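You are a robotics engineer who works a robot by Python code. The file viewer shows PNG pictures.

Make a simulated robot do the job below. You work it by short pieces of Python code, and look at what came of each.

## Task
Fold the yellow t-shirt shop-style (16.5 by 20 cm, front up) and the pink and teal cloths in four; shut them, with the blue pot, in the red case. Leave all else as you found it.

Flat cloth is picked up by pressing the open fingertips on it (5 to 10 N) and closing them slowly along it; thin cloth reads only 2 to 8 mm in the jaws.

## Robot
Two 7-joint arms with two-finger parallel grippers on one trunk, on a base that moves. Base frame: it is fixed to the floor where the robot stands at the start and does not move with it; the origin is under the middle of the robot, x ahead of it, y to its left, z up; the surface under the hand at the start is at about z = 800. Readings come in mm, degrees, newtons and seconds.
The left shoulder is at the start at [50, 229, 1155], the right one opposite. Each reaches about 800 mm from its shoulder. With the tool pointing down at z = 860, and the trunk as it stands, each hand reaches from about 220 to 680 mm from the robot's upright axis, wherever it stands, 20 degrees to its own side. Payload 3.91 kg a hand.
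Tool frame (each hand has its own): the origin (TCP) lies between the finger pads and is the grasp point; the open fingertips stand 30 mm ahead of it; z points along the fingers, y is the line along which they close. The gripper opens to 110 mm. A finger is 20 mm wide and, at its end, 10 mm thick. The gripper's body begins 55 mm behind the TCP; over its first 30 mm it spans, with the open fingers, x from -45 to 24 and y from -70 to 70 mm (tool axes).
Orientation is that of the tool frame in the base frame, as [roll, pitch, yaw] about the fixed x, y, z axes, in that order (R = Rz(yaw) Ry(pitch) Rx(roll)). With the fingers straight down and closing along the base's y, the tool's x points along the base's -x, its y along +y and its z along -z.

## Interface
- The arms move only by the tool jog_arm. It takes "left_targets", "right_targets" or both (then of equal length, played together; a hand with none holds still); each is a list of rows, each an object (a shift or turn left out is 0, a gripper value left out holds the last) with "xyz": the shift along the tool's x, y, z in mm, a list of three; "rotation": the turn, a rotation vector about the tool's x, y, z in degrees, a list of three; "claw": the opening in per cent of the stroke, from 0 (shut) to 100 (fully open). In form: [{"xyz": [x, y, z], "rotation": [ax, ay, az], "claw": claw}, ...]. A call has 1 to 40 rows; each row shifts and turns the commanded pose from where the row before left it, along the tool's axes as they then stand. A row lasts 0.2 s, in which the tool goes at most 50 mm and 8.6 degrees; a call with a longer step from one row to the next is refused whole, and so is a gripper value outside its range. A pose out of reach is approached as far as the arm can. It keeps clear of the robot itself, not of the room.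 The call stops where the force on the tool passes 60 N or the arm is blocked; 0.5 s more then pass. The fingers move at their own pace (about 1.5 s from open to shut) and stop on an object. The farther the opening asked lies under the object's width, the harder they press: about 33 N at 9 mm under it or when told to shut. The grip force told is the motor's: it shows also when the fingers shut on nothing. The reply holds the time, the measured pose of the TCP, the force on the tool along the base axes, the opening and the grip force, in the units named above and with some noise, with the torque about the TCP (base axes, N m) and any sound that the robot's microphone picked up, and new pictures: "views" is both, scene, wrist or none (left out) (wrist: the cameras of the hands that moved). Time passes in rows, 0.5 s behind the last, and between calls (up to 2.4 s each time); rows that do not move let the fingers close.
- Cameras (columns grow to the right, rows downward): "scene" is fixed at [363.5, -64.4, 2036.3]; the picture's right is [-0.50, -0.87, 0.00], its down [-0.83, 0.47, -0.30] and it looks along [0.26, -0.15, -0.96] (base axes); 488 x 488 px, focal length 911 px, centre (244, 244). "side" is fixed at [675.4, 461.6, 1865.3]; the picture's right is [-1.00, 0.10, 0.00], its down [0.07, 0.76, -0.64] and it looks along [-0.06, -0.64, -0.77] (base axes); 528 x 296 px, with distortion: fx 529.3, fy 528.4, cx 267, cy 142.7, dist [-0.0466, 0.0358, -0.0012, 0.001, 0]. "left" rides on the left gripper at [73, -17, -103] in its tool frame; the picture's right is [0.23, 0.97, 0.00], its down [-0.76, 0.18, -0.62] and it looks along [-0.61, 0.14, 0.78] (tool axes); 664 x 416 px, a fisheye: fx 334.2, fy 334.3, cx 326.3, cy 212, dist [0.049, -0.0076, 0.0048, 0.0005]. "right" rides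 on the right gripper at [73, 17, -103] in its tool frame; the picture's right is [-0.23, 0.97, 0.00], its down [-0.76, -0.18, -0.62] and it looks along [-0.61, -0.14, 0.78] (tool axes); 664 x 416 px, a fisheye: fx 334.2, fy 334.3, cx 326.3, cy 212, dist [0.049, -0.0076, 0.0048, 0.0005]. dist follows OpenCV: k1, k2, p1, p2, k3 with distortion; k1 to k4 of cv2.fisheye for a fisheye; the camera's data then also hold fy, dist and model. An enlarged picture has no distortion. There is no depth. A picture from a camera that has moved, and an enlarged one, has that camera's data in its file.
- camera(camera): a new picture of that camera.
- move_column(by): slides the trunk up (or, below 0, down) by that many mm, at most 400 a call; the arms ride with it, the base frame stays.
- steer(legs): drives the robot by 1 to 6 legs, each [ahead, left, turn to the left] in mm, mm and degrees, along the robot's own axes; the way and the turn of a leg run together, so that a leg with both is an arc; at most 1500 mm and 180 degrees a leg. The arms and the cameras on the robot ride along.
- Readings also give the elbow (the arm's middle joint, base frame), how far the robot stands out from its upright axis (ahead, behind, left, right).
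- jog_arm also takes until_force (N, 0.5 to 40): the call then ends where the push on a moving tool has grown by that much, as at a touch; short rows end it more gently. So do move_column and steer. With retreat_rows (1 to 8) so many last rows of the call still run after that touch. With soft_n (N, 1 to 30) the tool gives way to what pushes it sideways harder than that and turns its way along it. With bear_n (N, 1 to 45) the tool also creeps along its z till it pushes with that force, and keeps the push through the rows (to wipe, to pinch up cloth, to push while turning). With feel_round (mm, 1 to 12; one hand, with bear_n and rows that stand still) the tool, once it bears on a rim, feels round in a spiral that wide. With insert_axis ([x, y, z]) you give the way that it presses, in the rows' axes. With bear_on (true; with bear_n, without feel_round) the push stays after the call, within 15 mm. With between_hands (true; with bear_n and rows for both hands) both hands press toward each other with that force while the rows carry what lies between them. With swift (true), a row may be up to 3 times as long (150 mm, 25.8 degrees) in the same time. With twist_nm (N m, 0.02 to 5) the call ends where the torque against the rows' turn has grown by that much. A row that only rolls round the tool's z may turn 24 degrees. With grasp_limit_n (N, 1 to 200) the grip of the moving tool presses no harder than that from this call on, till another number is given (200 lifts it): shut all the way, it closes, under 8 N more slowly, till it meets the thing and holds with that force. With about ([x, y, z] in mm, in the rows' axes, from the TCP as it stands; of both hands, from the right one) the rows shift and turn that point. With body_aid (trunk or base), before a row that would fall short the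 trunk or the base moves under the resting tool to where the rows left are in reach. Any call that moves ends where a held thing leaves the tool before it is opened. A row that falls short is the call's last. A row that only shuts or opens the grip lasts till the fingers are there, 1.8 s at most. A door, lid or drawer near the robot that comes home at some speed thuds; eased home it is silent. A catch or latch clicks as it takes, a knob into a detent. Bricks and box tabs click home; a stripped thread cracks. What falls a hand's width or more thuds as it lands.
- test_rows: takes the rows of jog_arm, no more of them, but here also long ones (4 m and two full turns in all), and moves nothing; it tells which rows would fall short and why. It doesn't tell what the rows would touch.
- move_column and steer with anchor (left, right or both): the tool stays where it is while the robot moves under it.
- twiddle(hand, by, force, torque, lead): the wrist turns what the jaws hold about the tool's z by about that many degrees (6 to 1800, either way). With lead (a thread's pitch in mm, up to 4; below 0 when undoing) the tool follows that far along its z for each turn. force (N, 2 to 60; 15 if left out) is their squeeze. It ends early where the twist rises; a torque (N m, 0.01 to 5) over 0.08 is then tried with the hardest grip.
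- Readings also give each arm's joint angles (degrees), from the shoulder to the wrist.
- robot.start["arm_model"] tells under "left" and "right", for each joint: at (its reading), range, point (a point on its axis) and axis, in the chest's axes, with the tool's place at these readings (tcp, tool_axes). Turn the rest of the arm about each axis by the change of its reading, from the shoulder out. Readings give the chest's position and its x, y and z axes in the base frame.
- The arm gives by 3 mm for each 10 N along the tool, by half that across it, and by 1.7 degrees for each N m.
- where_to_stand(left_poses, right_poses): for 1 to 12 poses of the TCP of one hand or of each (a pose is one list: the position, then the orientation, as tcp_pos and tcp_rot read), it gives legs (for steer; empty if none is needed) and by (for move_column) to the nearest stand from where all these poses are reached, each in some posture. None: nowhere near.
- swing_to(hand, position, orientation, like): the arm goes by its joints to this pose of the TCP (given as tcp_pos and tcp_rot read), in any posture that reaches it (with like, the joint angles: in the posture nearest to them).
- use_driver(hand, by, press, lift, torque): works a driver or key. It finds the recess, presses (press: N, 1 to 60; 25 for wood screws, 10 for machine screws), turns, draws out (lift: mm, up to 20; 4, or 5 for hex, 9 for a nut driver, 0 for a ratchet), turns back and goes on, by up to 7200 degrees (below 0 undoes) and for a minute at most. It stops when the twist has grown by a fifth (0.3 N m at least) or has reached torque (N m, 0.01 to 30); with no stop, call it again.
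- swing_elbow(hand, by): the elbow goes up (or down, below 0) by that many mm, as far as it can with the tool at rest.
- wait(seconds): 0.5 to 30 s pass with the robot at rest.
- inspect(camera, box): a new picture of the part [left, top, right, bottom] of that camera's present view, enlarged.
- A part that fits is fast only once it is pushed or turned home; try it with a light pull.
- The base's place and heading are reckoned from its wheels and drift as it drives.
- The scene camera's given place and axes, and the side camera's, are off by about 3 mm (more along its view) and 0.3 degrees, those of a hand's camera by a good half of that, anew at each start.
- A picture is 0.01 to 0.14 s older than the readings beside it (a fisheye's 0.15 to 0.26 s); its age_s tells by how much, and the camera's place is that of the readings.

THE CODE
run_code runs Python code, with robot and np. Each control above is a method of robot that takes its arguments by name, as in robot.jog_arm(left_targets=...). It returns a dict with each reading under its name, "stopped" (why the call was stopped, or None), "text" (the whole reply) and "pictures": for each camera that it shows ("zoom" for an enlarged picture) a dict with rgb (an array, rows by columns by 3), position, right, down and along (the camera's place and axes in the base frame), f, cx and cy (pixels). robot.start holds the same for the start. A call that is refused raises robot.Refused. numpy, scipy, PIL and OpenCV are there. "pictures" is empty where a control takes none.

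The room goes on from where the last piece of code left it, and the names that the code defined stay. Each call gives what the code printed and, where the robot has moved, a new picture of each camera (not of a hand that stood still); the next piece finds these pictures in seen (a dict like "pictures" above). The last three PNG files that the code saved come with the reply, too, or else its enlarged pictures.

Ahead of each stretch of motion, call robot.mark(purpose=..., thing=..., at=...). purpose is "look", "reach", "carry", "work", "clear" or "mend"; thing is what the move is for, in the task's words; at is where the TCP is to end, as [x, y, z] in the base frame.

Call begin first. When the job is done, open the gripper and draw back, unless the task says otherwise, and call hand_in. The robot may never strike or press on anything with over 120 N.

Request:
begin()

```text
The code runs in /workdir/runs/start0.
time: 0.0
left_tcp_pos: [511.6, 62.7, 1092.5]
left_tcp_rot: [179.8, -0.2, -179.6]
left_contact_force: [0.0, 0.0, 0.0]
left_wrist_torque: [0.0, 0.0, 0.0]
left_opening: 109.9
left_grasp_force: 0.0
left_joint angles: [105.9, 17.7, -90.8, 75.2, -76.3, 98.0, -121.2]
left_elbow: [340.0, 304.2, 1238.0]
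right_tcp_pos: [461.1, -345.6, 1003.6]
right_tcp_rot: [179.9, 0.0, 179.8]
right_contact_force: [0.0, 0.0, 0.0]
right_wrist_torque: [0.0, 0.0, 0.0]
right_opening: 109.9
right_grasp_force: 0.0
right_joint angles: [129.6, -18.6, 136.6, 98.4, 51.7, 59.8, 127.1]
right_elbow: [289.1, -143.1, 1334.1]
trunk travel left (down, up): [-375.0, 128.0]
robot x, y, heading: [-0.9, -2.2, -0.2]
stands out: [560.0, 300.0, 360.0, 410.0]
chest position: [0.0, 0.0, 1155.4]
chest axes: [[1.0, 0.0, 0.0], [0.0, 1.0, 0.0], [0.0, 0.0, 1.0]]
at 0 s; pictures: scene, right, left, side
```

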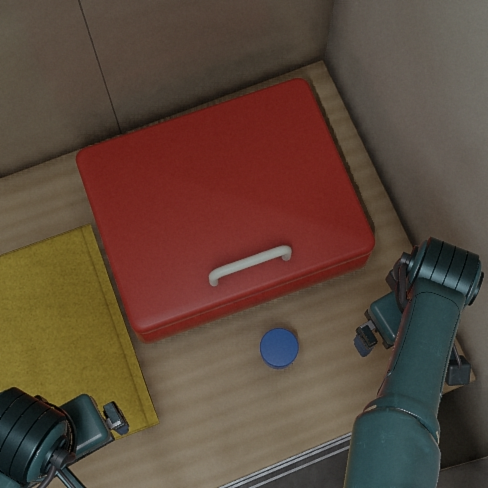

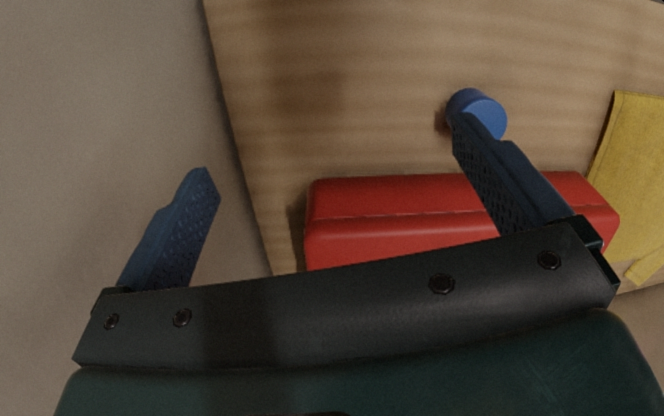

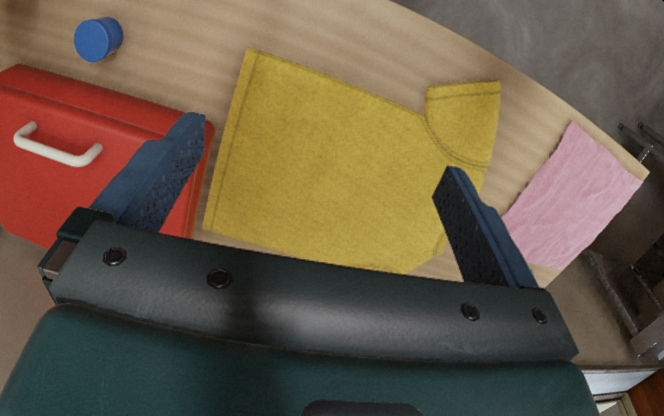

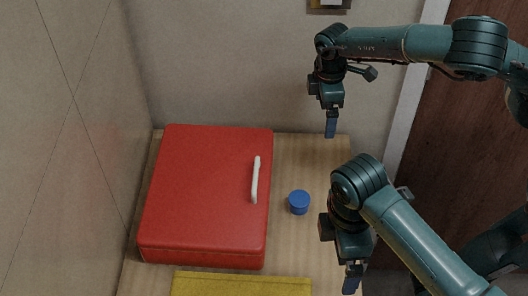

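```python
import numpy as np, cv2
from PIL import Image
print(robot.start.keys())
for k,v in robot.start['pictures'].items():
    print(k,{a:(b if a!='rgb' else b.shape) for a,b in v.items()})
print(robot.start['arm_model'])
r=robot.inspect(camera='left',box=[400,50,664,300])
print({a:(b if a!='rgb' else b.shape) for a,b in r['pictures']['zoom'].items()})
r=robot.inspect(camera='left',box=[180,20,540,300])
r=robot.inspect(camera='scene',box=[60,50,400,390])
```

```text
dict_keys(['stopped', 'text', 'time', 'left_tcp_pos', 'left_tcp_rot', 'left_contact_force', 'left_wrist_torque', 'left_opening', 'left_grasp_force', 'left_joint angles', 'left_elbow', 'right_tcp_pos', 'right_tcp_rot', 'right_contact_force', 'right_wrist_torque', 'right_opening', 'right_grasp_force', 'right_joint angles', 'right_elbow', 'trunk travel left (down, up)', 'robot x, y, heading', 'stands out', 'chest position', 'chest axes', 'pictures', 'arm_model'])
scene {'position': array([ 363.5,  -64.4, 2036.3]), 'right': array([-0.4971, -0.8677,  0.    ]), 'down': array([-0.829 ,  0.4749, -0.2954]), 'along': array([ 0.2563, -0.1469, -0.9554]), 'f': 910.6, 'cx': 244.0, 'cy': 244.0, 'age_s': 0.099, 'rgb': (488, 488, 3)}
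right {'position': array([ 388. , -328.3, 1105.8]), 'right': array([2.300e-01, 9.732e-01, 4.000e-04]), 'down': array([ 0.7609, -0.18  ,  0.6234]), 'along': array([ 0.6067, -0.1431, -0.782 ]), 'f': 334.2, 'cx': 326.3, 'cy': 212.0, 'fy': 334.3, 'dist': array([ 0.049 , -0.0076,  0.0048,  0.0005]), 'model': 'fisheye', 'age_s': 0.202, 'rgb': (416, 664, 3)}
left {'position': array([ 439.9,   44.5, 1195.9]), 'right': array([-0.2348,  0.972 ,  0.0036]), 'down': array([0.7622, 0.1819, 0.6213]), 'along': array([ 0.6033,  0.1487, -0.7835]), 'f': 334.2, 'cx': 326.3, 'cy': 212.0, 'fy': 334.3, 'dist': array([ 0.049 , -0.0076,  0.0048,  0.0005]), 'model': 'fisheye', 'age_s': 0.256, 'rgb': (416, 664, 3)}
side {'position': array([ 675.4,  461.6, 1865.3]), 'right': array([-0.9955,  0.0951,  0.    ]), 'down': array([ 0.0729,  0.764 , -0.6411]), 'along': array([-0.0609, -0.6382, -0.7675]), 'f': 529.3, 'cx': 267.0, 'cy': 142.7, 'fy': 528.4, 'dist': array([-0.0466,  0.0358, -0.0012,  0.001 ,  0.    ]), 'model': 'radial', 'age_s': 0.058, 'rgb': (296, 528, 3)}
{'left': {'at': [105.92, 17.71, -90.82, 75.23, -76.26, 97.97, -121.24], 'range': [[-66.0, 170.0], [-23.0, 147.0], [-147.0, 147.0], [2.0, 144.0], [-164.0, 164.0], [-115.0, 115.0], [-172.0, 172.0]], 'point': [[50.0, 164.6, 0.0], [50.0, 229.0, 0.0], [135.2, 257.3, 24.3], [339.9, 304.3, 82.4], [406.1, 234.0, 99.9], [512.2, 62.0, 127.3], [512.0, 62.2, 72.3]], 'axis': [[0.0, -1.0, 0.0], [-0.2742, 0.0, 0.9617], [-0.9161, -0.3043, -0.2612], [0.27, 0.0136, -0.9628], [-0.5203, 0.8434, -0.134], [0.8511, 0.525, -0.0005], [0.0029, -0.0037, 1.0]], 'slides': [False, False, False, False, False, False, False], 'tcp': [511.7, 62.7, -62.7], 'tool_axes': [[-1.0, -0.0074, 0.0028], [-0.0074, 1.0, 0.0037], [-0.0029, 0.0037, -1.0]]}, 'right': {'at': [129.56, -18.64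, 136.55, 98.36, 51.74, 59.83, 127.06], 'range': [[-66.0, 170.0], [-23.0, 147.0], [-147.0, 147.0], [2.0, 144.0], [-164.0, 164.0], [-115.0, 115.0], [-172.0, 172.0]], 'point': [[50.0, -164.6, 0.0], [50.0, -229.0, 0.0], [117.9, -199.3, 56.1], [289.1, -143.0, 178.7], [355.2, -204.9, 141.1], [461.1, -345.9, 38.5], [461.1, -345.8, -16.5]], 'axis': [[0.0, -1.0, 0.0], [0.6369, 0.0, -0.7709], [0.7305, 0.3196, 0.6035], [0.2591, 0.688, -0.6779], [0.519, -0.6911, -0.503], [0.8001, 0.5999, 0.0012], [0.0006, 0.0011, -1.0]], 'slides': [False, False, False, False, False, False, False], 'tcp': [461.2, -345.7, -151.5], 'tool_axes': [[-1.0, 0.0034, -0.0006], [0.0034, 1.0, 0.0011], [0.0006, 0.0011, -1.0]]}}
{'position': array([ 439.9,   44.5, 1195.9]), 'right': array([-0.2348,  0.972 ,  0.0036]), 'down': array([0.7622, 0.1819, 0.6213]), 'along': array([ 0.6033,  0.1487, -0.7835]), 'f': 474.7, 'cx': -106.6, 'cy': 423.9, 'age_s': 0.256, 'rgb': (664, 664, 3)}
at 0 s; pictures: 002_zoom.png, 003_zoom.png, 004_zoom.png
```

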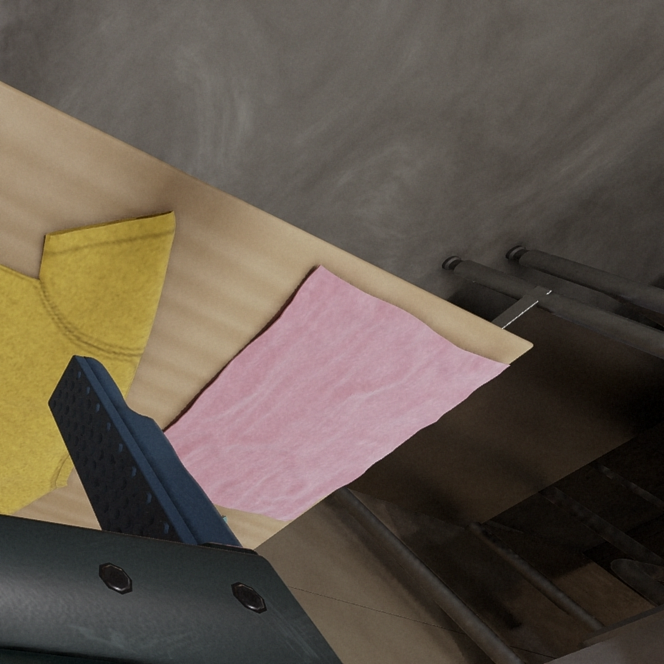

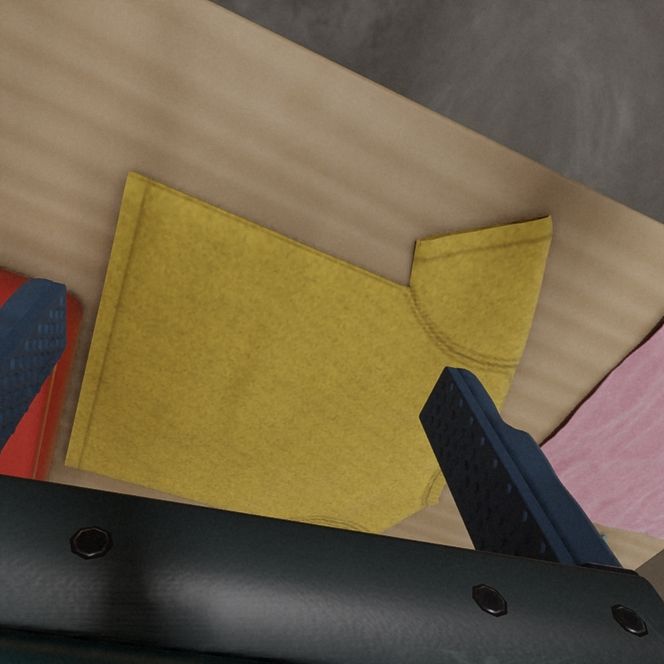

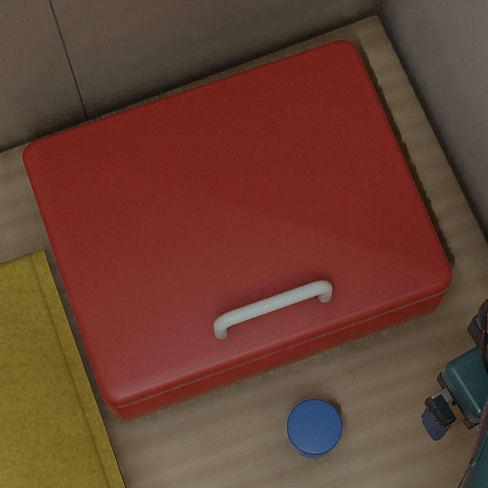

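```python
from scipy.spatial.transform import Rotation as Rot
def proj(p,P):
    P=np.asarray(P,float); d=P-p['position']
    x=d@p['right']; y=d@p['down']; z=d@p['along']
    fx=p['f']; fy=p.get('fy',fx); m=p.get('model',None)
    if m=='fisheye':
        r=np.hypot(x,y); th=np.arctan2(r,z); k=p['dist']
        td=th*(1+k[0]*th**2+k[1]*th**4+k[2]*th**6+k[3]*th**8)
        s=td/np.maximum(r,1e-9); u=x*s; v=y*s
        bad=th>1.45
    else:
        bad=z<=1; z=np.where(bad,1,z)
        u=x/z; v=y/z
        if m=='radial':
            k=p['dist']; r2=u*u+v*v; c=1+k[0]*r2+k[1]*r2**2+k[4]*r2**3
            u,v=u*c+2*k[2]*u*v+k[3]*(r2+2*u*u), v*c+k[2]*(r2+2*v*v)+2*k[3]*u*v
    U=np.where(bad,-1e4,fx*u+p['cx']); V=np.where(bad,-1e4,fy*v+p['cy'])
    return np.stack([U,V],-1)
def ray(p,uv):
    fx=p['f']; fy=p.get('fy',fx); m=p.get('model',None)
    u=(uv[0]-p['cx'])/fx; v=(uv[1]-p['cy'])/fy
    if m=='fisheye':
        td=np.hypot(u,v); th=td; k=p['dist']
        for _ in range(20): th=td/(1+k[0]*th**2+k[1]*th**4+k[2]*th**6+k[3]*th**8)
        s=np.sin(th)/max(td,1e-9); d=np.array([u*s,v*s,np.cos(th)])
    else:
        if m=='radial':
            q=cv2.undistortPoints(np.array([[[uv[0],uv[1]]]],float),np.array([[fx,0,p['cx']],[0,fy,p['cy']],[0,0,1]]),np.array(p['dist']))[0,0]
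            u,v=q
        d=np.array([u,v,1.])
    D=d[0]*p['right']+d[1]*p['down']+d[2]*p['along']
    return D/np.linalg.norm(D)
def onz(p,uv,z):
    D=ray(p,uv); t=(z-p['position'][2])/D[2]; return p['position']+t*D
def tri(obs):
    A=np.zeros((3,3)); b=np.zeros(3)
    for p,uv in obs:
        D=ray(p,uv); M=np.eye(3)-np.outer(D,D); A+=M; b+=M@p['position']
    X=np.linalg.solve(A,b)
    res=[np.linalg.norm(np.cross(X-p['position'],ray(p,uv))) for p,uv in obs]
    return X,np.round(res,1)
def ortho(p,xr,yr,z=800,s=1.0,grid=50,name=None,gain=1.0):
    # picture: up = +x, left = +y
    xs=np.arange(xr[1],xr[0],-1/s); ys=np.arange(yr[1],yr[0],-1/s)
    X,Y=np.meshgrid(xs,ys,indexing='ij')
    uv=proj(p,np.stack([X,Y,np.full_like(X,z)],-1)).astype(np.float32)
    im=cv2.remap(np.ascontiguousarray(p['rgb']),uv[...,0],uv[...,1],cv2.INTER_CUBIC)
    im=np.clip(im.astype(float)*gain,0,255).astype(np.uint8)
    if grid:
        ov=im.copy()
        for x in range(int(np.ceil(xr[0]/grid))*grid,int(xr[1])+1,grid):
            r=int(round((xr[1]-x)*s)); cv2.line(ov,(0,r),(im.shape[1],r),(255,255,255),1)
        for y in range(int(np.ceil(yr[0]/grid))*grid,int(yr[1])+1,grid):
            c=int(round((yr[1]-y)*s)); cv2.line(ov,(c,0),(c,im.shape[0]),(255,255,255),1)
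        im=cv2.addWeighted(ov,0.25,im,0.75,0)
        for x in range(int(np.ceil(xr[0]/grid))*grid,int(xr[1])+1,grid):
            r=int(round((xr[1]-x)*s)); cv2.putText(im,str(x),(2,r+4),0,0.38,(0,255,255),1)
        for y in range(int(np.ceil(yr[0]/grid))*grid,int(yr[1])+1,grid):
            c=int(round((yr[1]-y)*s)); cv2.putText(im,str(y),(c-12,11),0,0.38,(0,255,255),1)
    if name: Image.fromarray(im).save(name)
    return im
P0=robot.start['pictures']
ortho(P0['left'],(300,1000),(-300,1100),800,0.9,50,'o_left.png')
ortho(P0['scene'],(300,1000),(-600,300),800,1.0,50,'o_scene.png',1.4)
ortho(P0['side'],(300,1000),(-600,300),800,1.0,50,'o_side.png',1.2)
```

```text
at 0 s; pictures: o_left.png, o_scene.png, o_side.png
```

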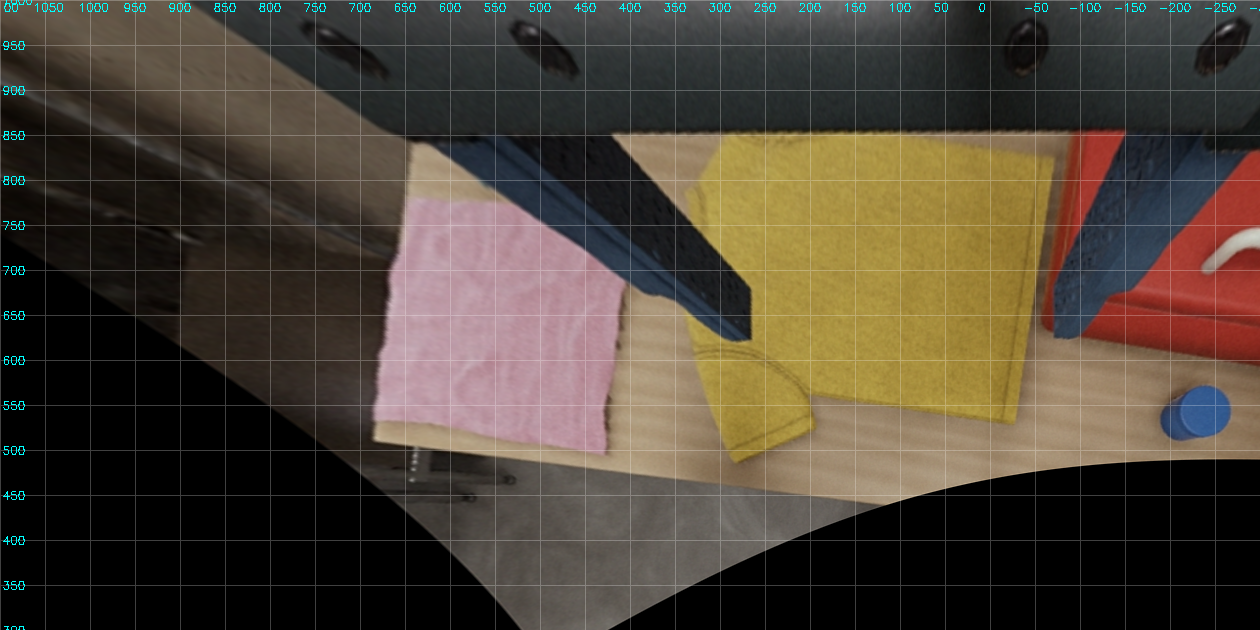

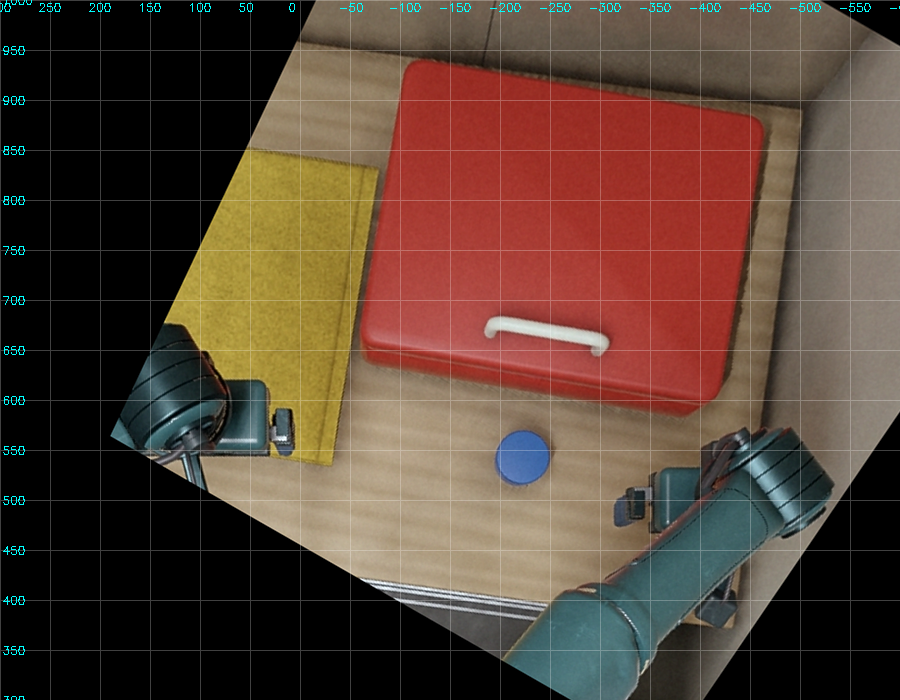

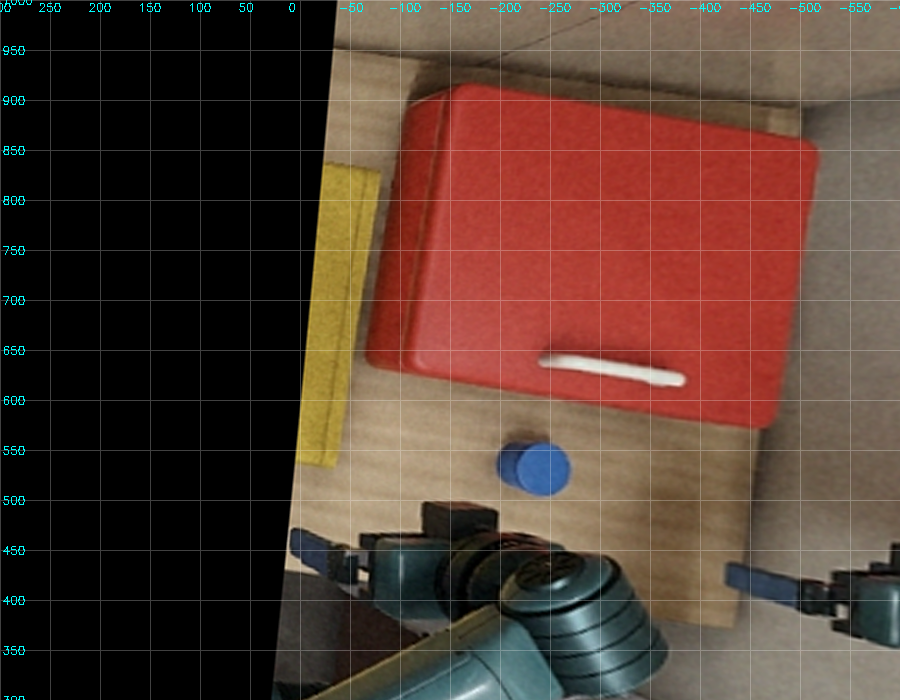

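```python
Z={}
Z['side_case']=robot.inspect(camera='side',box=[115,110,325,290])['pictures']['zoom']
Z['scene_handle']=robot.inspect(camera='scene',box=[190,225,350,385])['pictures']['zoom']
Z['right_case']=robot.inspect(camera='right',box=[280,60,640,300])['pictures']['zoom']
for k in Z: print(k,Z[k]['rgb'].shape,Z[k]['f'],Z[k]['cx'],Z[k]['cy'])
```

```text
side_case (296, 528, 3) 863.2 341.5 53.5
scene_handle (488, 488, 3) 2777.4 164.7 58.0
right_case (664, 664, 3) 431.2 63.8 398.0
at 0 s; pictures: 005_zoom.png, 006_zoom.png, 007_zoom.png
```

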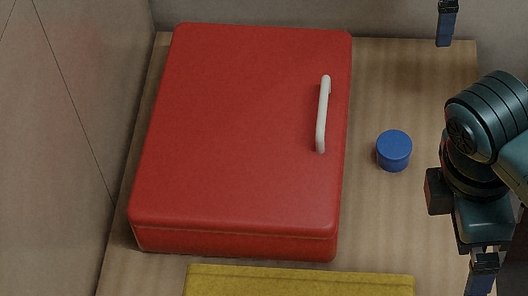

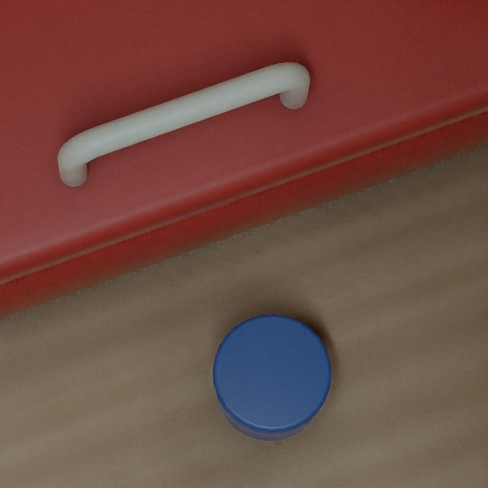

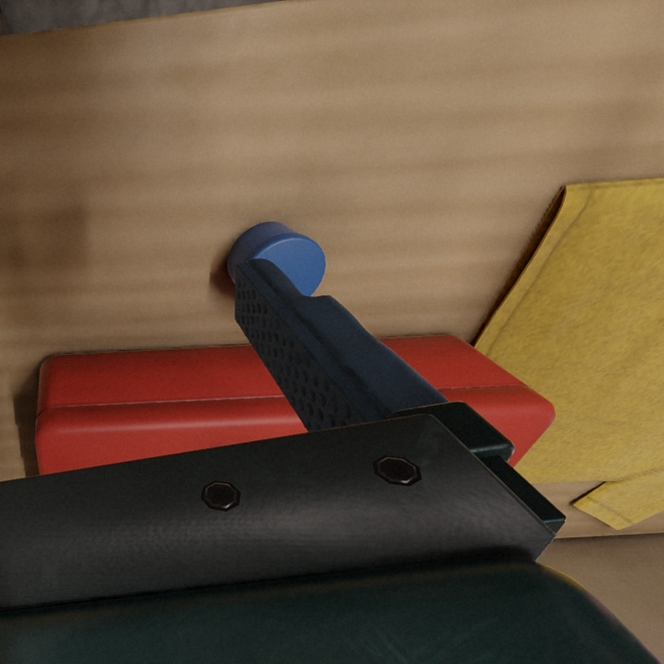

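```python
sc=Z['scene_handle']; sd=Z['side_case']
print('pot top',tri([(sc,(272,372)),(sd,(394,144))]))
print('handle L top',tri([(sc,(73,153)),(sd,(321,146))]))
print('handle R top',tri([(sc,(294,76)),(sd,(326,78))]))
print('handle L foot',tri([(sc,(73,176)),(sd,(321,151))]))
print('shirt near hem',tri([(P0['scene'],(158.5,423)),(sd,(414,275.5))]), onz(P0['left'],(249,48),803), onz(Z['right_case'],(566,185),803))
print('shirt far hem',tri([(P0['scene'],(91,225)),(sd,(189,264))]), onz(P0['left'],(203,229),803))
print('table corner',tri([(P0['scene'],(323,60)),(sd,(157,32))]))
print('far sleeve', onz(Z['right_case'],(572,503),803), onz(Z['right_case'],(618,529),803),onz(Z['right_case'],(604,481),803))
ortho(P0['right'],(300,1100),(-550,600),800,1.0,50,'o_right.png',1.2)
for z in (885,):
    a=ortho(P0['scene'],(560,960),(-480,-40),z,1.6,50,None,1.5)
    b=ortho(sd,(560,960),(-480,-40),z,1.6,50,None,1.2)
    Image.fromarray(np.hstack([a,b])).save('o_case.png')
```

```text
pot top (array([ 536.26602771, -217.35985158,  839.88529456]), array([0.8, 0.8]))
handle L top (array([ 645.38578695, -181.71303292,  906.3480802 ]), array([4.4, 4.4]))
handle R top (array([ 627.00917167, -277.69026264,  926.27968473]), array([0.7, 0.7]))
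handle L foot (array([ 642.72796729, -179.63212802,  894.35967368]), array([1., 1.]))
shirt near hem (array([532.98760311, -30.43030046, 807.87244254]), array([0.3, 0.3])) [529.18227583 -23.90755815 803.        ] [526.60718836 -28.33952113 803.        ]
shirt far hem (array([828.46943777, -78.72980179, 800.29903482]), array([0., 0.])) [823.34393109 -67.9044543  803.        ]
table corner (array([ 890.32635921, -505.05800804,  794.0473637 ]), array([1.1, 1.1]))
far sleeve [899.16341496 133.33605852 803.        ] [967.66246946 210.21976331 803.        ] [864.65156385 148.42394113 803.        ]
at 0 s; pictures: o_right.png, o_case.png
```

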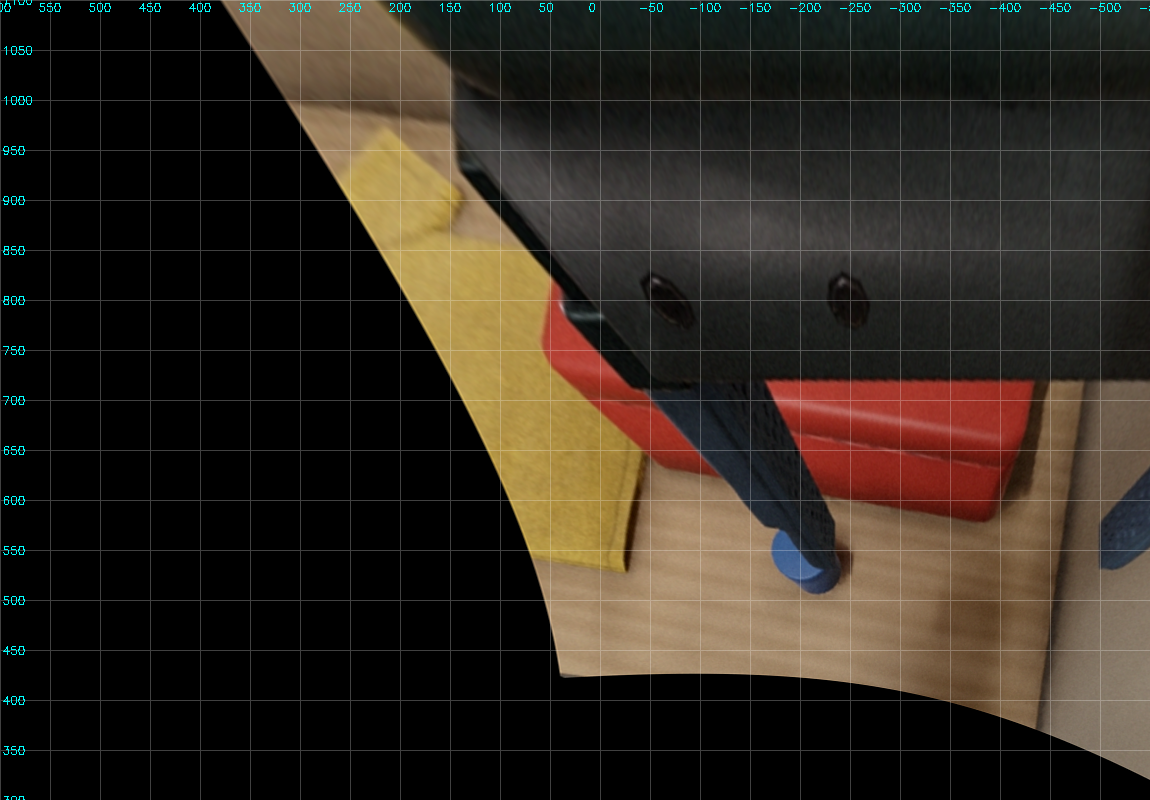

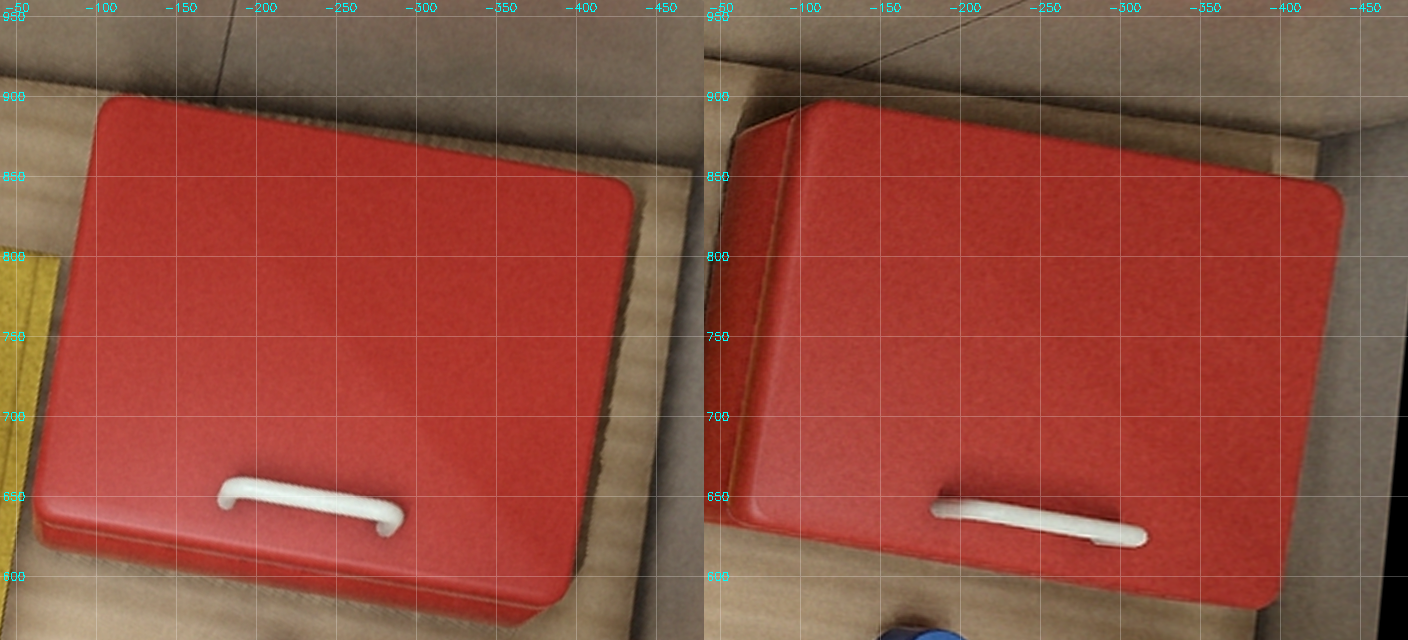

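```python
a=robot.inspect(camera='side',box=[340,150,528,296])['pictures']['zoom']
b=robot.inspect(camera='scene',box=[200,300,488,488])['pictures']['zoom']
c=robot.inspect(camera='left',box=[560,110,664,416])['pictures']['zoom']
def g(im,gam=0.6): return (255*(im/255.)**gam).astype(np.uint8)
Image.fromarray(g(a['rgb'])).resize((1056,592)).save('a.png')
Image.fromarray(g(b['rgb'])).resize((976,976)).save('b.png')
Image.fromarray(g(c['rgb'])).save('c.png')
for p in ([900,200,830,180,0,180],[850,0,830,180,0,180]):
    r=robot.where_to_stand(left_poses=[p]); print(r['text'])
r=robot.where_to_stand(left_poses=[[900,230,830,180,0,180]],right_poses=[[820,-50,830,180,0,180]]); print(r['text'])
```

```text
legs: [[150.0, 300.0, 0.0], [0.0, 0.0, -90.0]]
by: -100.0
legs: [[75.0, -75.0, 0.0], [0.0, 0.0, -60.0]]
by: -100.0
legs: None
by: None
at 0 s; pictures: scene, side, a.png, b.png, c.png
```

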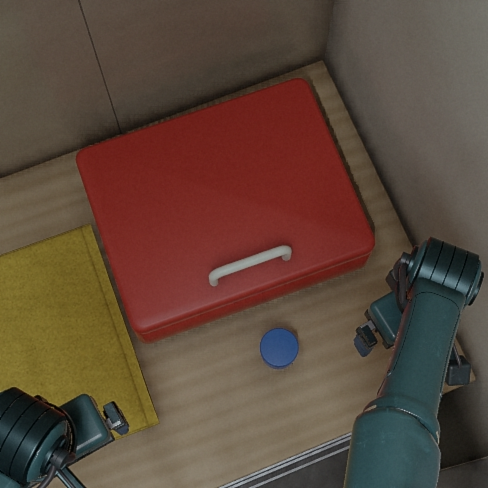

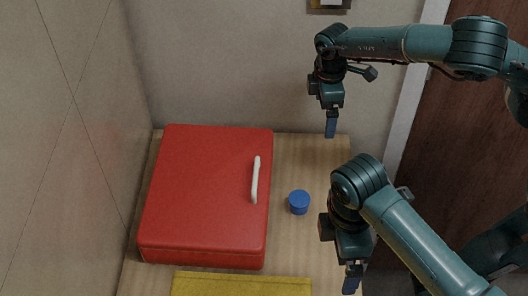

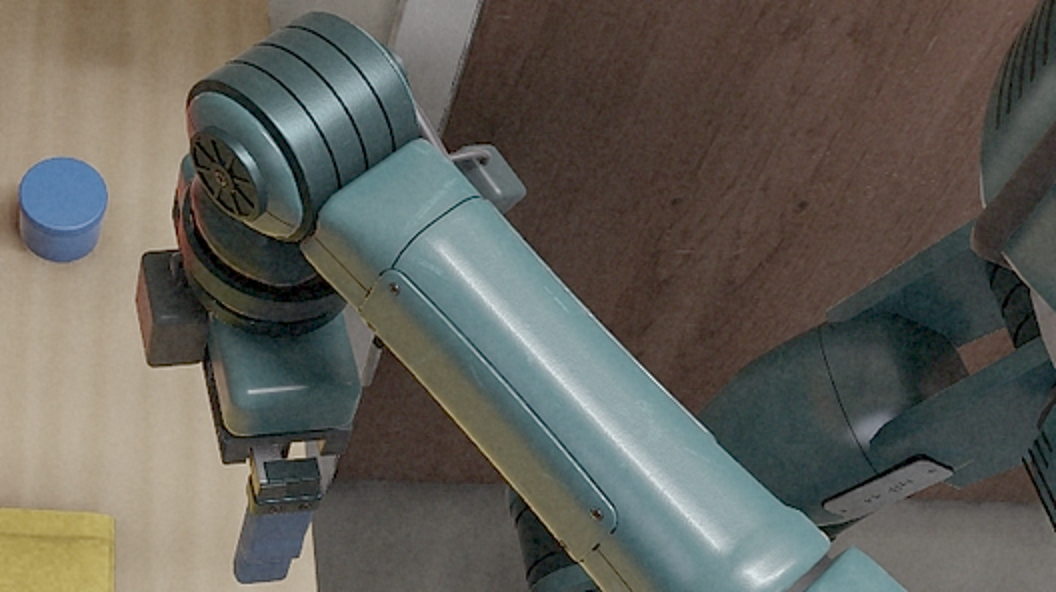

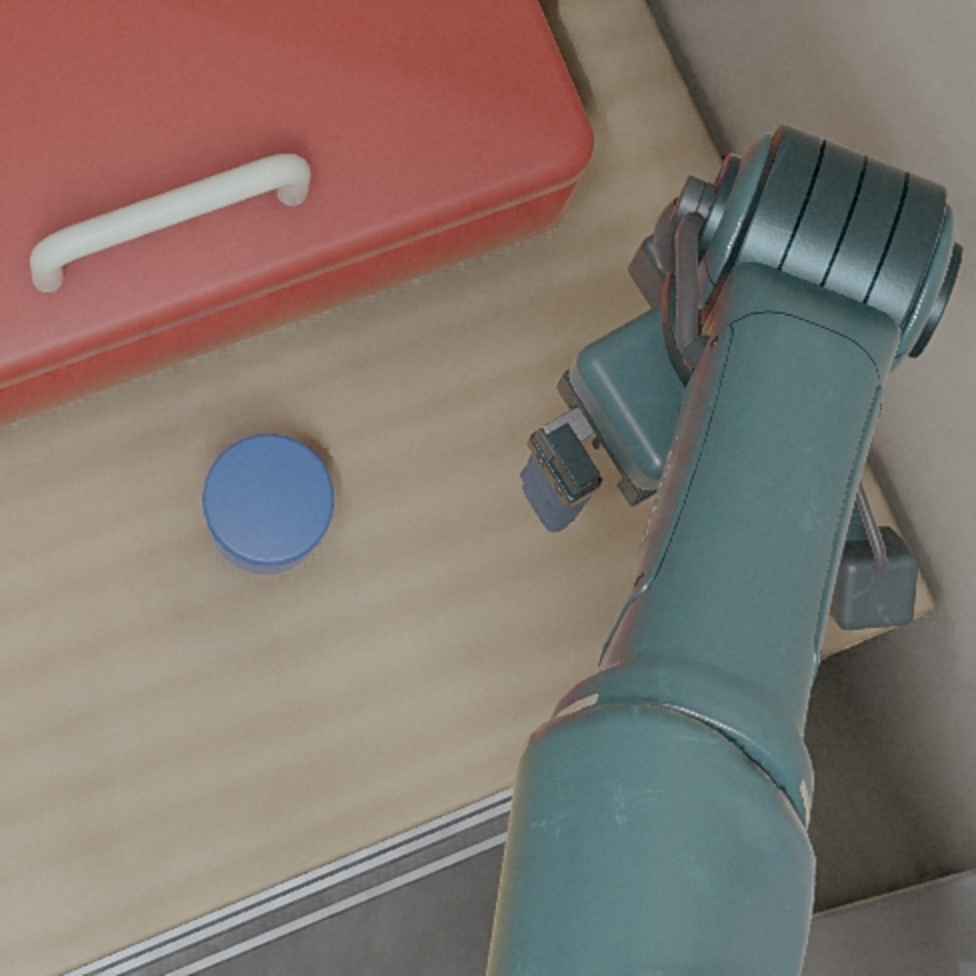

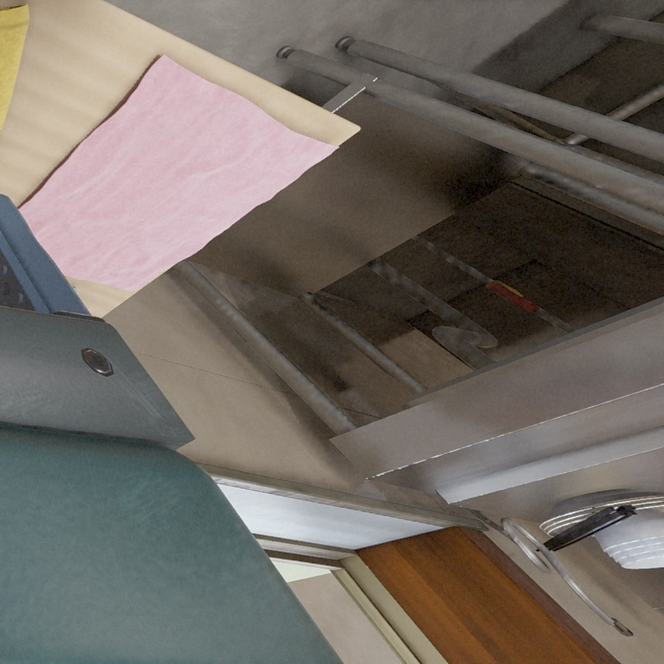

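```python
AM=robot.start['arm_model']
def fk(hand,q,full=False):
    m=AM[hand]; R=np.eye(3); t=np.zeros(3); pts=[]; axs=[]
    for i in range(7):
        p=np.array(m['point'][i]); a=np.array(m['axis'][i]); a=a/np.linalg.norm(a)
        pts.append(R@p+t); axs.append(R@a)
        Ri=Rot.from_rotvec(a*np.radians(q[i]-m['at'][i])).as_matrix()
        t=t+R@(p-Ri@p); R=R@Ri
    pos=R@np.array(m['tcp'])+t; Rt=R@np.array(m['tool_axes']).T
    return (pos,Rt,np.array(pts),np.array(axs)) if full else (pos,Rt)
print(fk('left',AM['left']['at']))
for x in (700,720,740,760,780,800,820):
    r=robot.where_to_stand(left_poses=[[x+45,330,830,180,0,180]],right_poses=[[x,-30,830,180,0,180]]); print(x,r['text'].replace('\n',' '))
for tilt in (20,30,45):
    r=robot.where_to_stand(left_poses=[[880,290,830,180,-tilt,172]],right_poses=[[815,-50,830,180,-tilt,172]]); print(tilt,r['text'].replace('\n',' '))
    r=robot.where_to_stand(left_poses=[[880,290,830,180,tilt,172]],right_poses=[[815,-50,830,180,tilt,172]]); print(-tilt,r['text'].replace('\n',' '))
print(Rot.from_euler('xyz',[180,30,180],degrees=True).as_matrix().round(2))
print('legs',onz(c,(283,52),0),onz(c,(345,43),0), onz(c,(590,22),0))
d=robot.inspect(camera='right',box=[540,0,664,70])['pictures']['zoom']
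Image.fromarray(g(d['rgb'])).save('a.png')
d=robot.inspect(camera='left',box=[610,110,664,180])['pictures']['zoom']
Image.fromarray(g(d['rgb'])).save('b.png')
d=robot.inspect(camera='left',box=[420,190,500,280])['pictures']['zoom']
Image.fromarray(g(d['rgb'],0.9)).save('c.png')
```

```text
(array([511.7,  62.7, -62.7]), array([[-1.    , -0.0074, -0.0029],
       [-0.0074,  1.    ,  0.0037],
       [ 0.0028,  0.0037, -1.    ]]))
700 legs: [[150.0, 300.0, 0.0], [0.0, 0.0, -15.0]] by: -100.0
720 legs: None by: None
740 legs: None by: None
760 legs: None by: None
780 legs: None by: None
800 legs: None by: None
820 legs: None by: None
20 legs: None by: None
-20 legs: None by: None
30 legs: None by: None
-30 legs: None by: None
45 legs: None by: None
-45 legs: [[150.0, 300.0, 0.0], [0.0, 0.0, -15.0]] by: -200.0
[[-0.87  0.    0.5 ]
 [ 0.    1.    0.  ]
 [-0.5   0.   -0.87]]
legs [ 523.97255821 1524.91323544    0.        ] [ 464.83163732 1665.96589327    0.        ] [ 269.9897345  2241.16558599    0.        ]
at 0 s; pictures: scene, side, a.png, b.png, c.png
```

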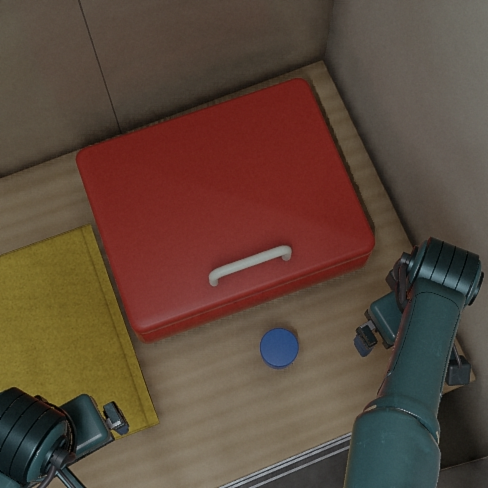

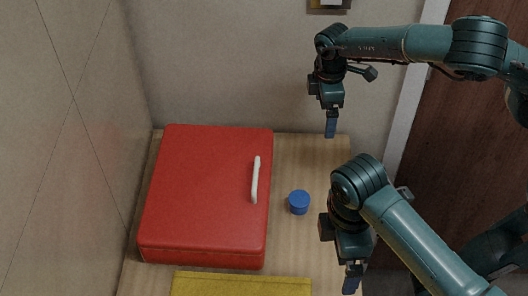

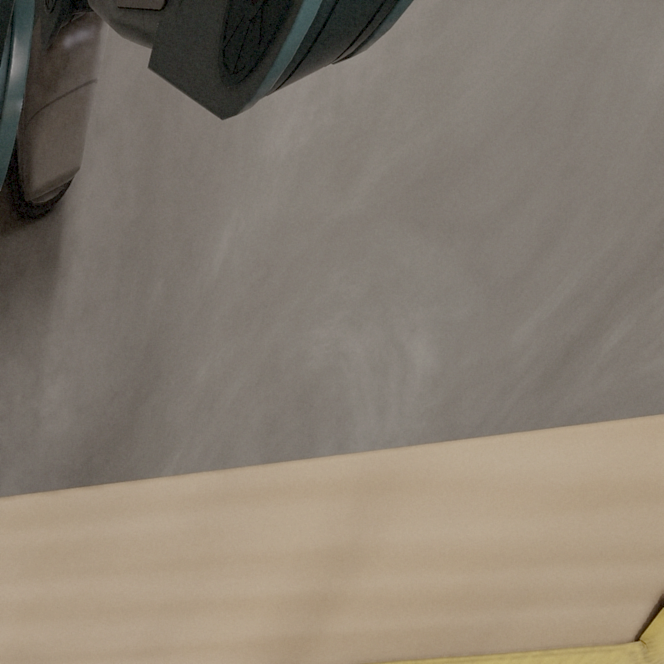

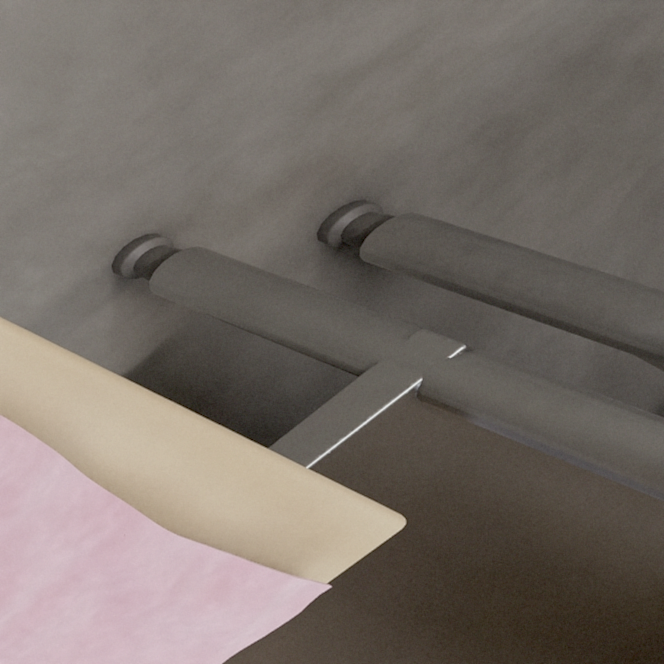

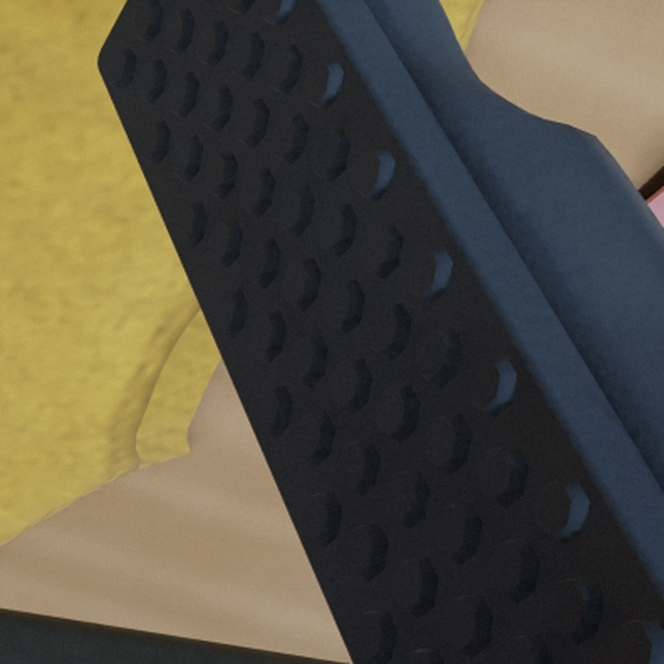

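```python
import time
def plane(p,a,b):
    n=np.cross(ray(p,a),ray(p,b)); n/=np.linalg.norm(n); return n,n@p['position']
n1,d1=plane(P0['scene'],(79.5,0),(119,130)); n2,d2=plane(P0['side'],(34,0),(127,229))
for z in (800,1000,1200):
    print(z,np.linalg.solve(np.array([n1[:2],n2[:2]]),[d1-n1[2]*z,d2-n2[2]*z]))
# table frame
TH=np.radians(-7.0); eD=np.array([np.cos(TH),np.sin(TH),0]); eS=np.array([-np.sin(TH),np.cos(TH),0]); T0=np.array([426.,0,0])
def W(d,s,z=800): return T0+d*eD+s*eS+np.array([0,0,z])
def DS(P): P=np.asarray(P,float); Q=np.zeros(3); Q[:len(P)]=P; return np.array([(Q-T0)@eD,(Q-T0)@eS,Q[2]])
for n,P in dict(A=(531,-28),B=(828,-76),ns1=(487,284),ns2=(524,195),npit=(563,200),fs1=(967,210),fs2=(899,133),collar=(790,335),pk1=(497,425),pk2=(533,685),pk3=(778,645),c1=(635,-58),c2=(902,-102),c3=(846,-438),c4=(578,-393),pot=(536,-217),h=(636,-231),tc=(890,-505),tl=(510,686)).items(): print(n,DS(P).round(0))
def orthoT(p,dr,sr,z=800,s=1.0,grid=50,name=None,gain=1.0,alpha=0.22):
    ds=np.arange(dr[1],dr[0],-1/s); ss=np.arange(sr[1],sr[0],-1/s)
    D,S=np.meshgrid(ds,ss,indexing='ij')
    Pw=T0+D[...,None]*eD+S[...,None]*eS+np.array([0,0,z])
    uv=proj(p,Pw).astype(np.float32)
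    im=cv2.remap(np.ascontiguousarray(p['rgb']),uv[...,0],uv[...,1],cv2.INTER_CUBIC)
    im=np.clip(im.astype(float)*gain,0,255).astype(np.uint8)
    if grid:
        ov=im.copy()
        gx=range(int(np.ceil(dr[0]/grid))*grid,int(dr[1])+1,grid); gy=range(int(np.ceil(sr[0]/grid))*grid,int(sr[1])+1,grid)
        for x in gx:
            r=int(round((dr[1]-x)*s)); cv2.line(ov,(0,r),(im.shape[1],r),(255,255,255),1)
        for y in gy:
            c=int(round((sr[1]-y)*s)); cv2.line(ov,(c,0),(c,im.shape[0]),(255,255,255),1)
        im=cv2.addWeighted(ov,alpha,im,1-alpha,0)
        for x in gx:
            r=int(round((dr[1]-x)*s)); cv2.putText(im,str(x),(2,r+4),0,0.4,(0,255,255),1)
        for y in gy:
            c=int(round((sr[1]-y)*s)); cv2.putText(im,str(y),(c-12,11),0,0.4,(0,255,255),1)
    if name: Image.fromarray(im).save(name)
    return im
orthoT(P0['left'],(-50,550),(-150,750),802,1.4,50,'a.png')
```

```text
800 [ 932.7675948  -180.27513273]
1000 [ 934.679915   -181.65524856]
1200 [ 936.5922352  -183.03536439]
A [108. -15.   0.]
B [408. -26.   0.]
ns1 [ 26. 289.   0.]
ns2 [ 74. 205.   0.]
npit [112. 215.   0.]
fs1 [511. 274.   0.]
fs2 [453. 190.   0.]
collar [320. 377.   0.]
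pk1 [ 19. 430.   0.]
pk2 [ 23. 693.   0.]
pk3 [271. 683.   0.]
c1 [215. -32.   0.]
c2 [485. -43.   0.]
c3 [ 470. -384.    0.]
c4 [ 199. -372.    0.]
pot [ 136. -202.    0.]
h [ 237. -204.    0.]
tc [ 522. -445.    0.]
tl [ -0. 691.   0.]
at 0 s; pictures: a.png
```

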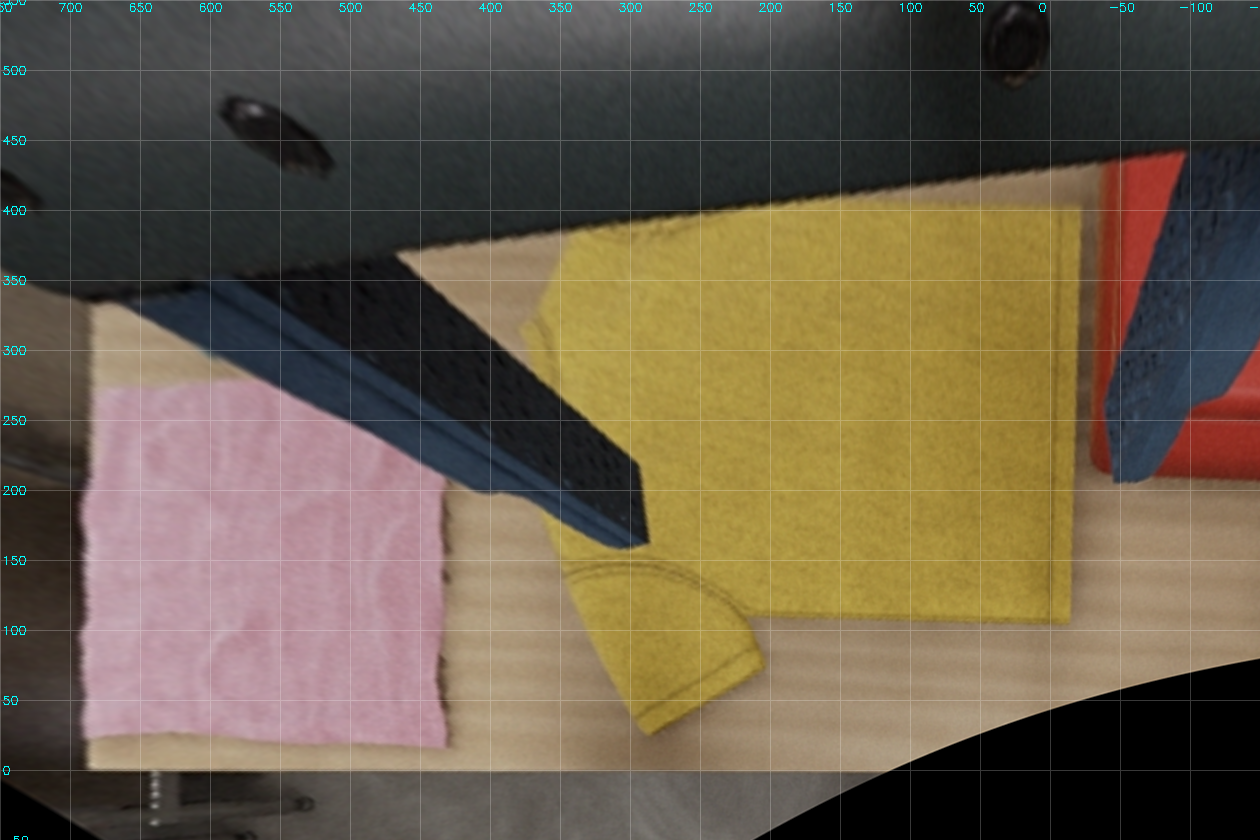

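```python
ST={k:v for k,v in robot.start.items() if k not in('pictures','arm_model')}
def upd(r):
    for k,v in r.items():
        if k!='pictures': ST[k]=v
    return r
def RM(e): return Rot.from_euler('xyz',e,degrees=True).as_matrix()
def pose(h): return np.array(ST[h+'_tcp_pos'],float),RM(ST[h+'_tcp_rot'])
def show(r=None):
    if r is not None and r.get('stopped'): print('STOPPED:',r['stopped'])
    for h in('left','right'):
        p,R=pose(h); print(h,'dsz',DS(p).round(1),'rot',ST[h+'_tcp_rot'],'F',ST[h+'_contact_force'],'open',ST[h+'_opening'],'g',ST[h+'_grasp_force'],'q',np.round(ST[h+'_joint angles']).astype(int).tolist(),'elb',DS(ST[h+'_elbow']).round(0))
    b=ST['robot x, y, heading']; print('t',ST['time'],'base ds',DS(b[:2])[:2].round(1),'hd',round(b[2]+7,1),'chest z',ST['chest position'][2])
    if r is not None:
        ex=[l for l in r['text'].split('\n') if not any(l.startswith(k) for k in('time','left_','right_','trunk travel','robot x','stands out','chest'))]
        if ex: print('  |'.join(ex))
def leg_to(d,s,hd=0):
    x,y,h=ST['robot x, y, heading']; P=W(d,s); dh=(hd-7)-h
    a=np.radians(h+dh/2); v=np.array([P[0]-x,P[1]-y]); k=1/np.sinc(np.radians(dh/2)/np.pi)
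    return [float(k*(np.cos(a)*v[0]+np.sin(a)*v[1])),float(k*(-np.sin(a)*v[0]+np.cos(a)*v[1])),float(dh)]
L=leg_to(-310,150); print(L)
robot.mark(purpose='reach',thing='yellow t-shirt and red case',at=W(151,-195,1003).tolist())
r=upd(robot.steer(legs=[L])); show(r)
```

```text
[125.43468478595143, 197.23761922194166, -6.8]
left dsz [ 200.5  218.7 1092.5] rot [179.8, -0.2, 173.8] F [-0.1, -0.2, 0.1] open 109.9 g 0.1 q [106, 18, -91, 75, -76, 98, -121] elb [  28.  459. 1238.]
right dsz [ 152.7 -190.  1003.8] rot [179.9, 0.0, 173.2] F [-0.1, 0.0, 0.4] open 109.9 g 0.0 q [134, -14, 144, 98, 43, 55, 132] elb [ -28.  -14. 1355.]
t 3.4 base ds [-315.2  152.2] hd 0.1 chest z 1155.6
at 3 s; pictures: scene, right, left, side
```

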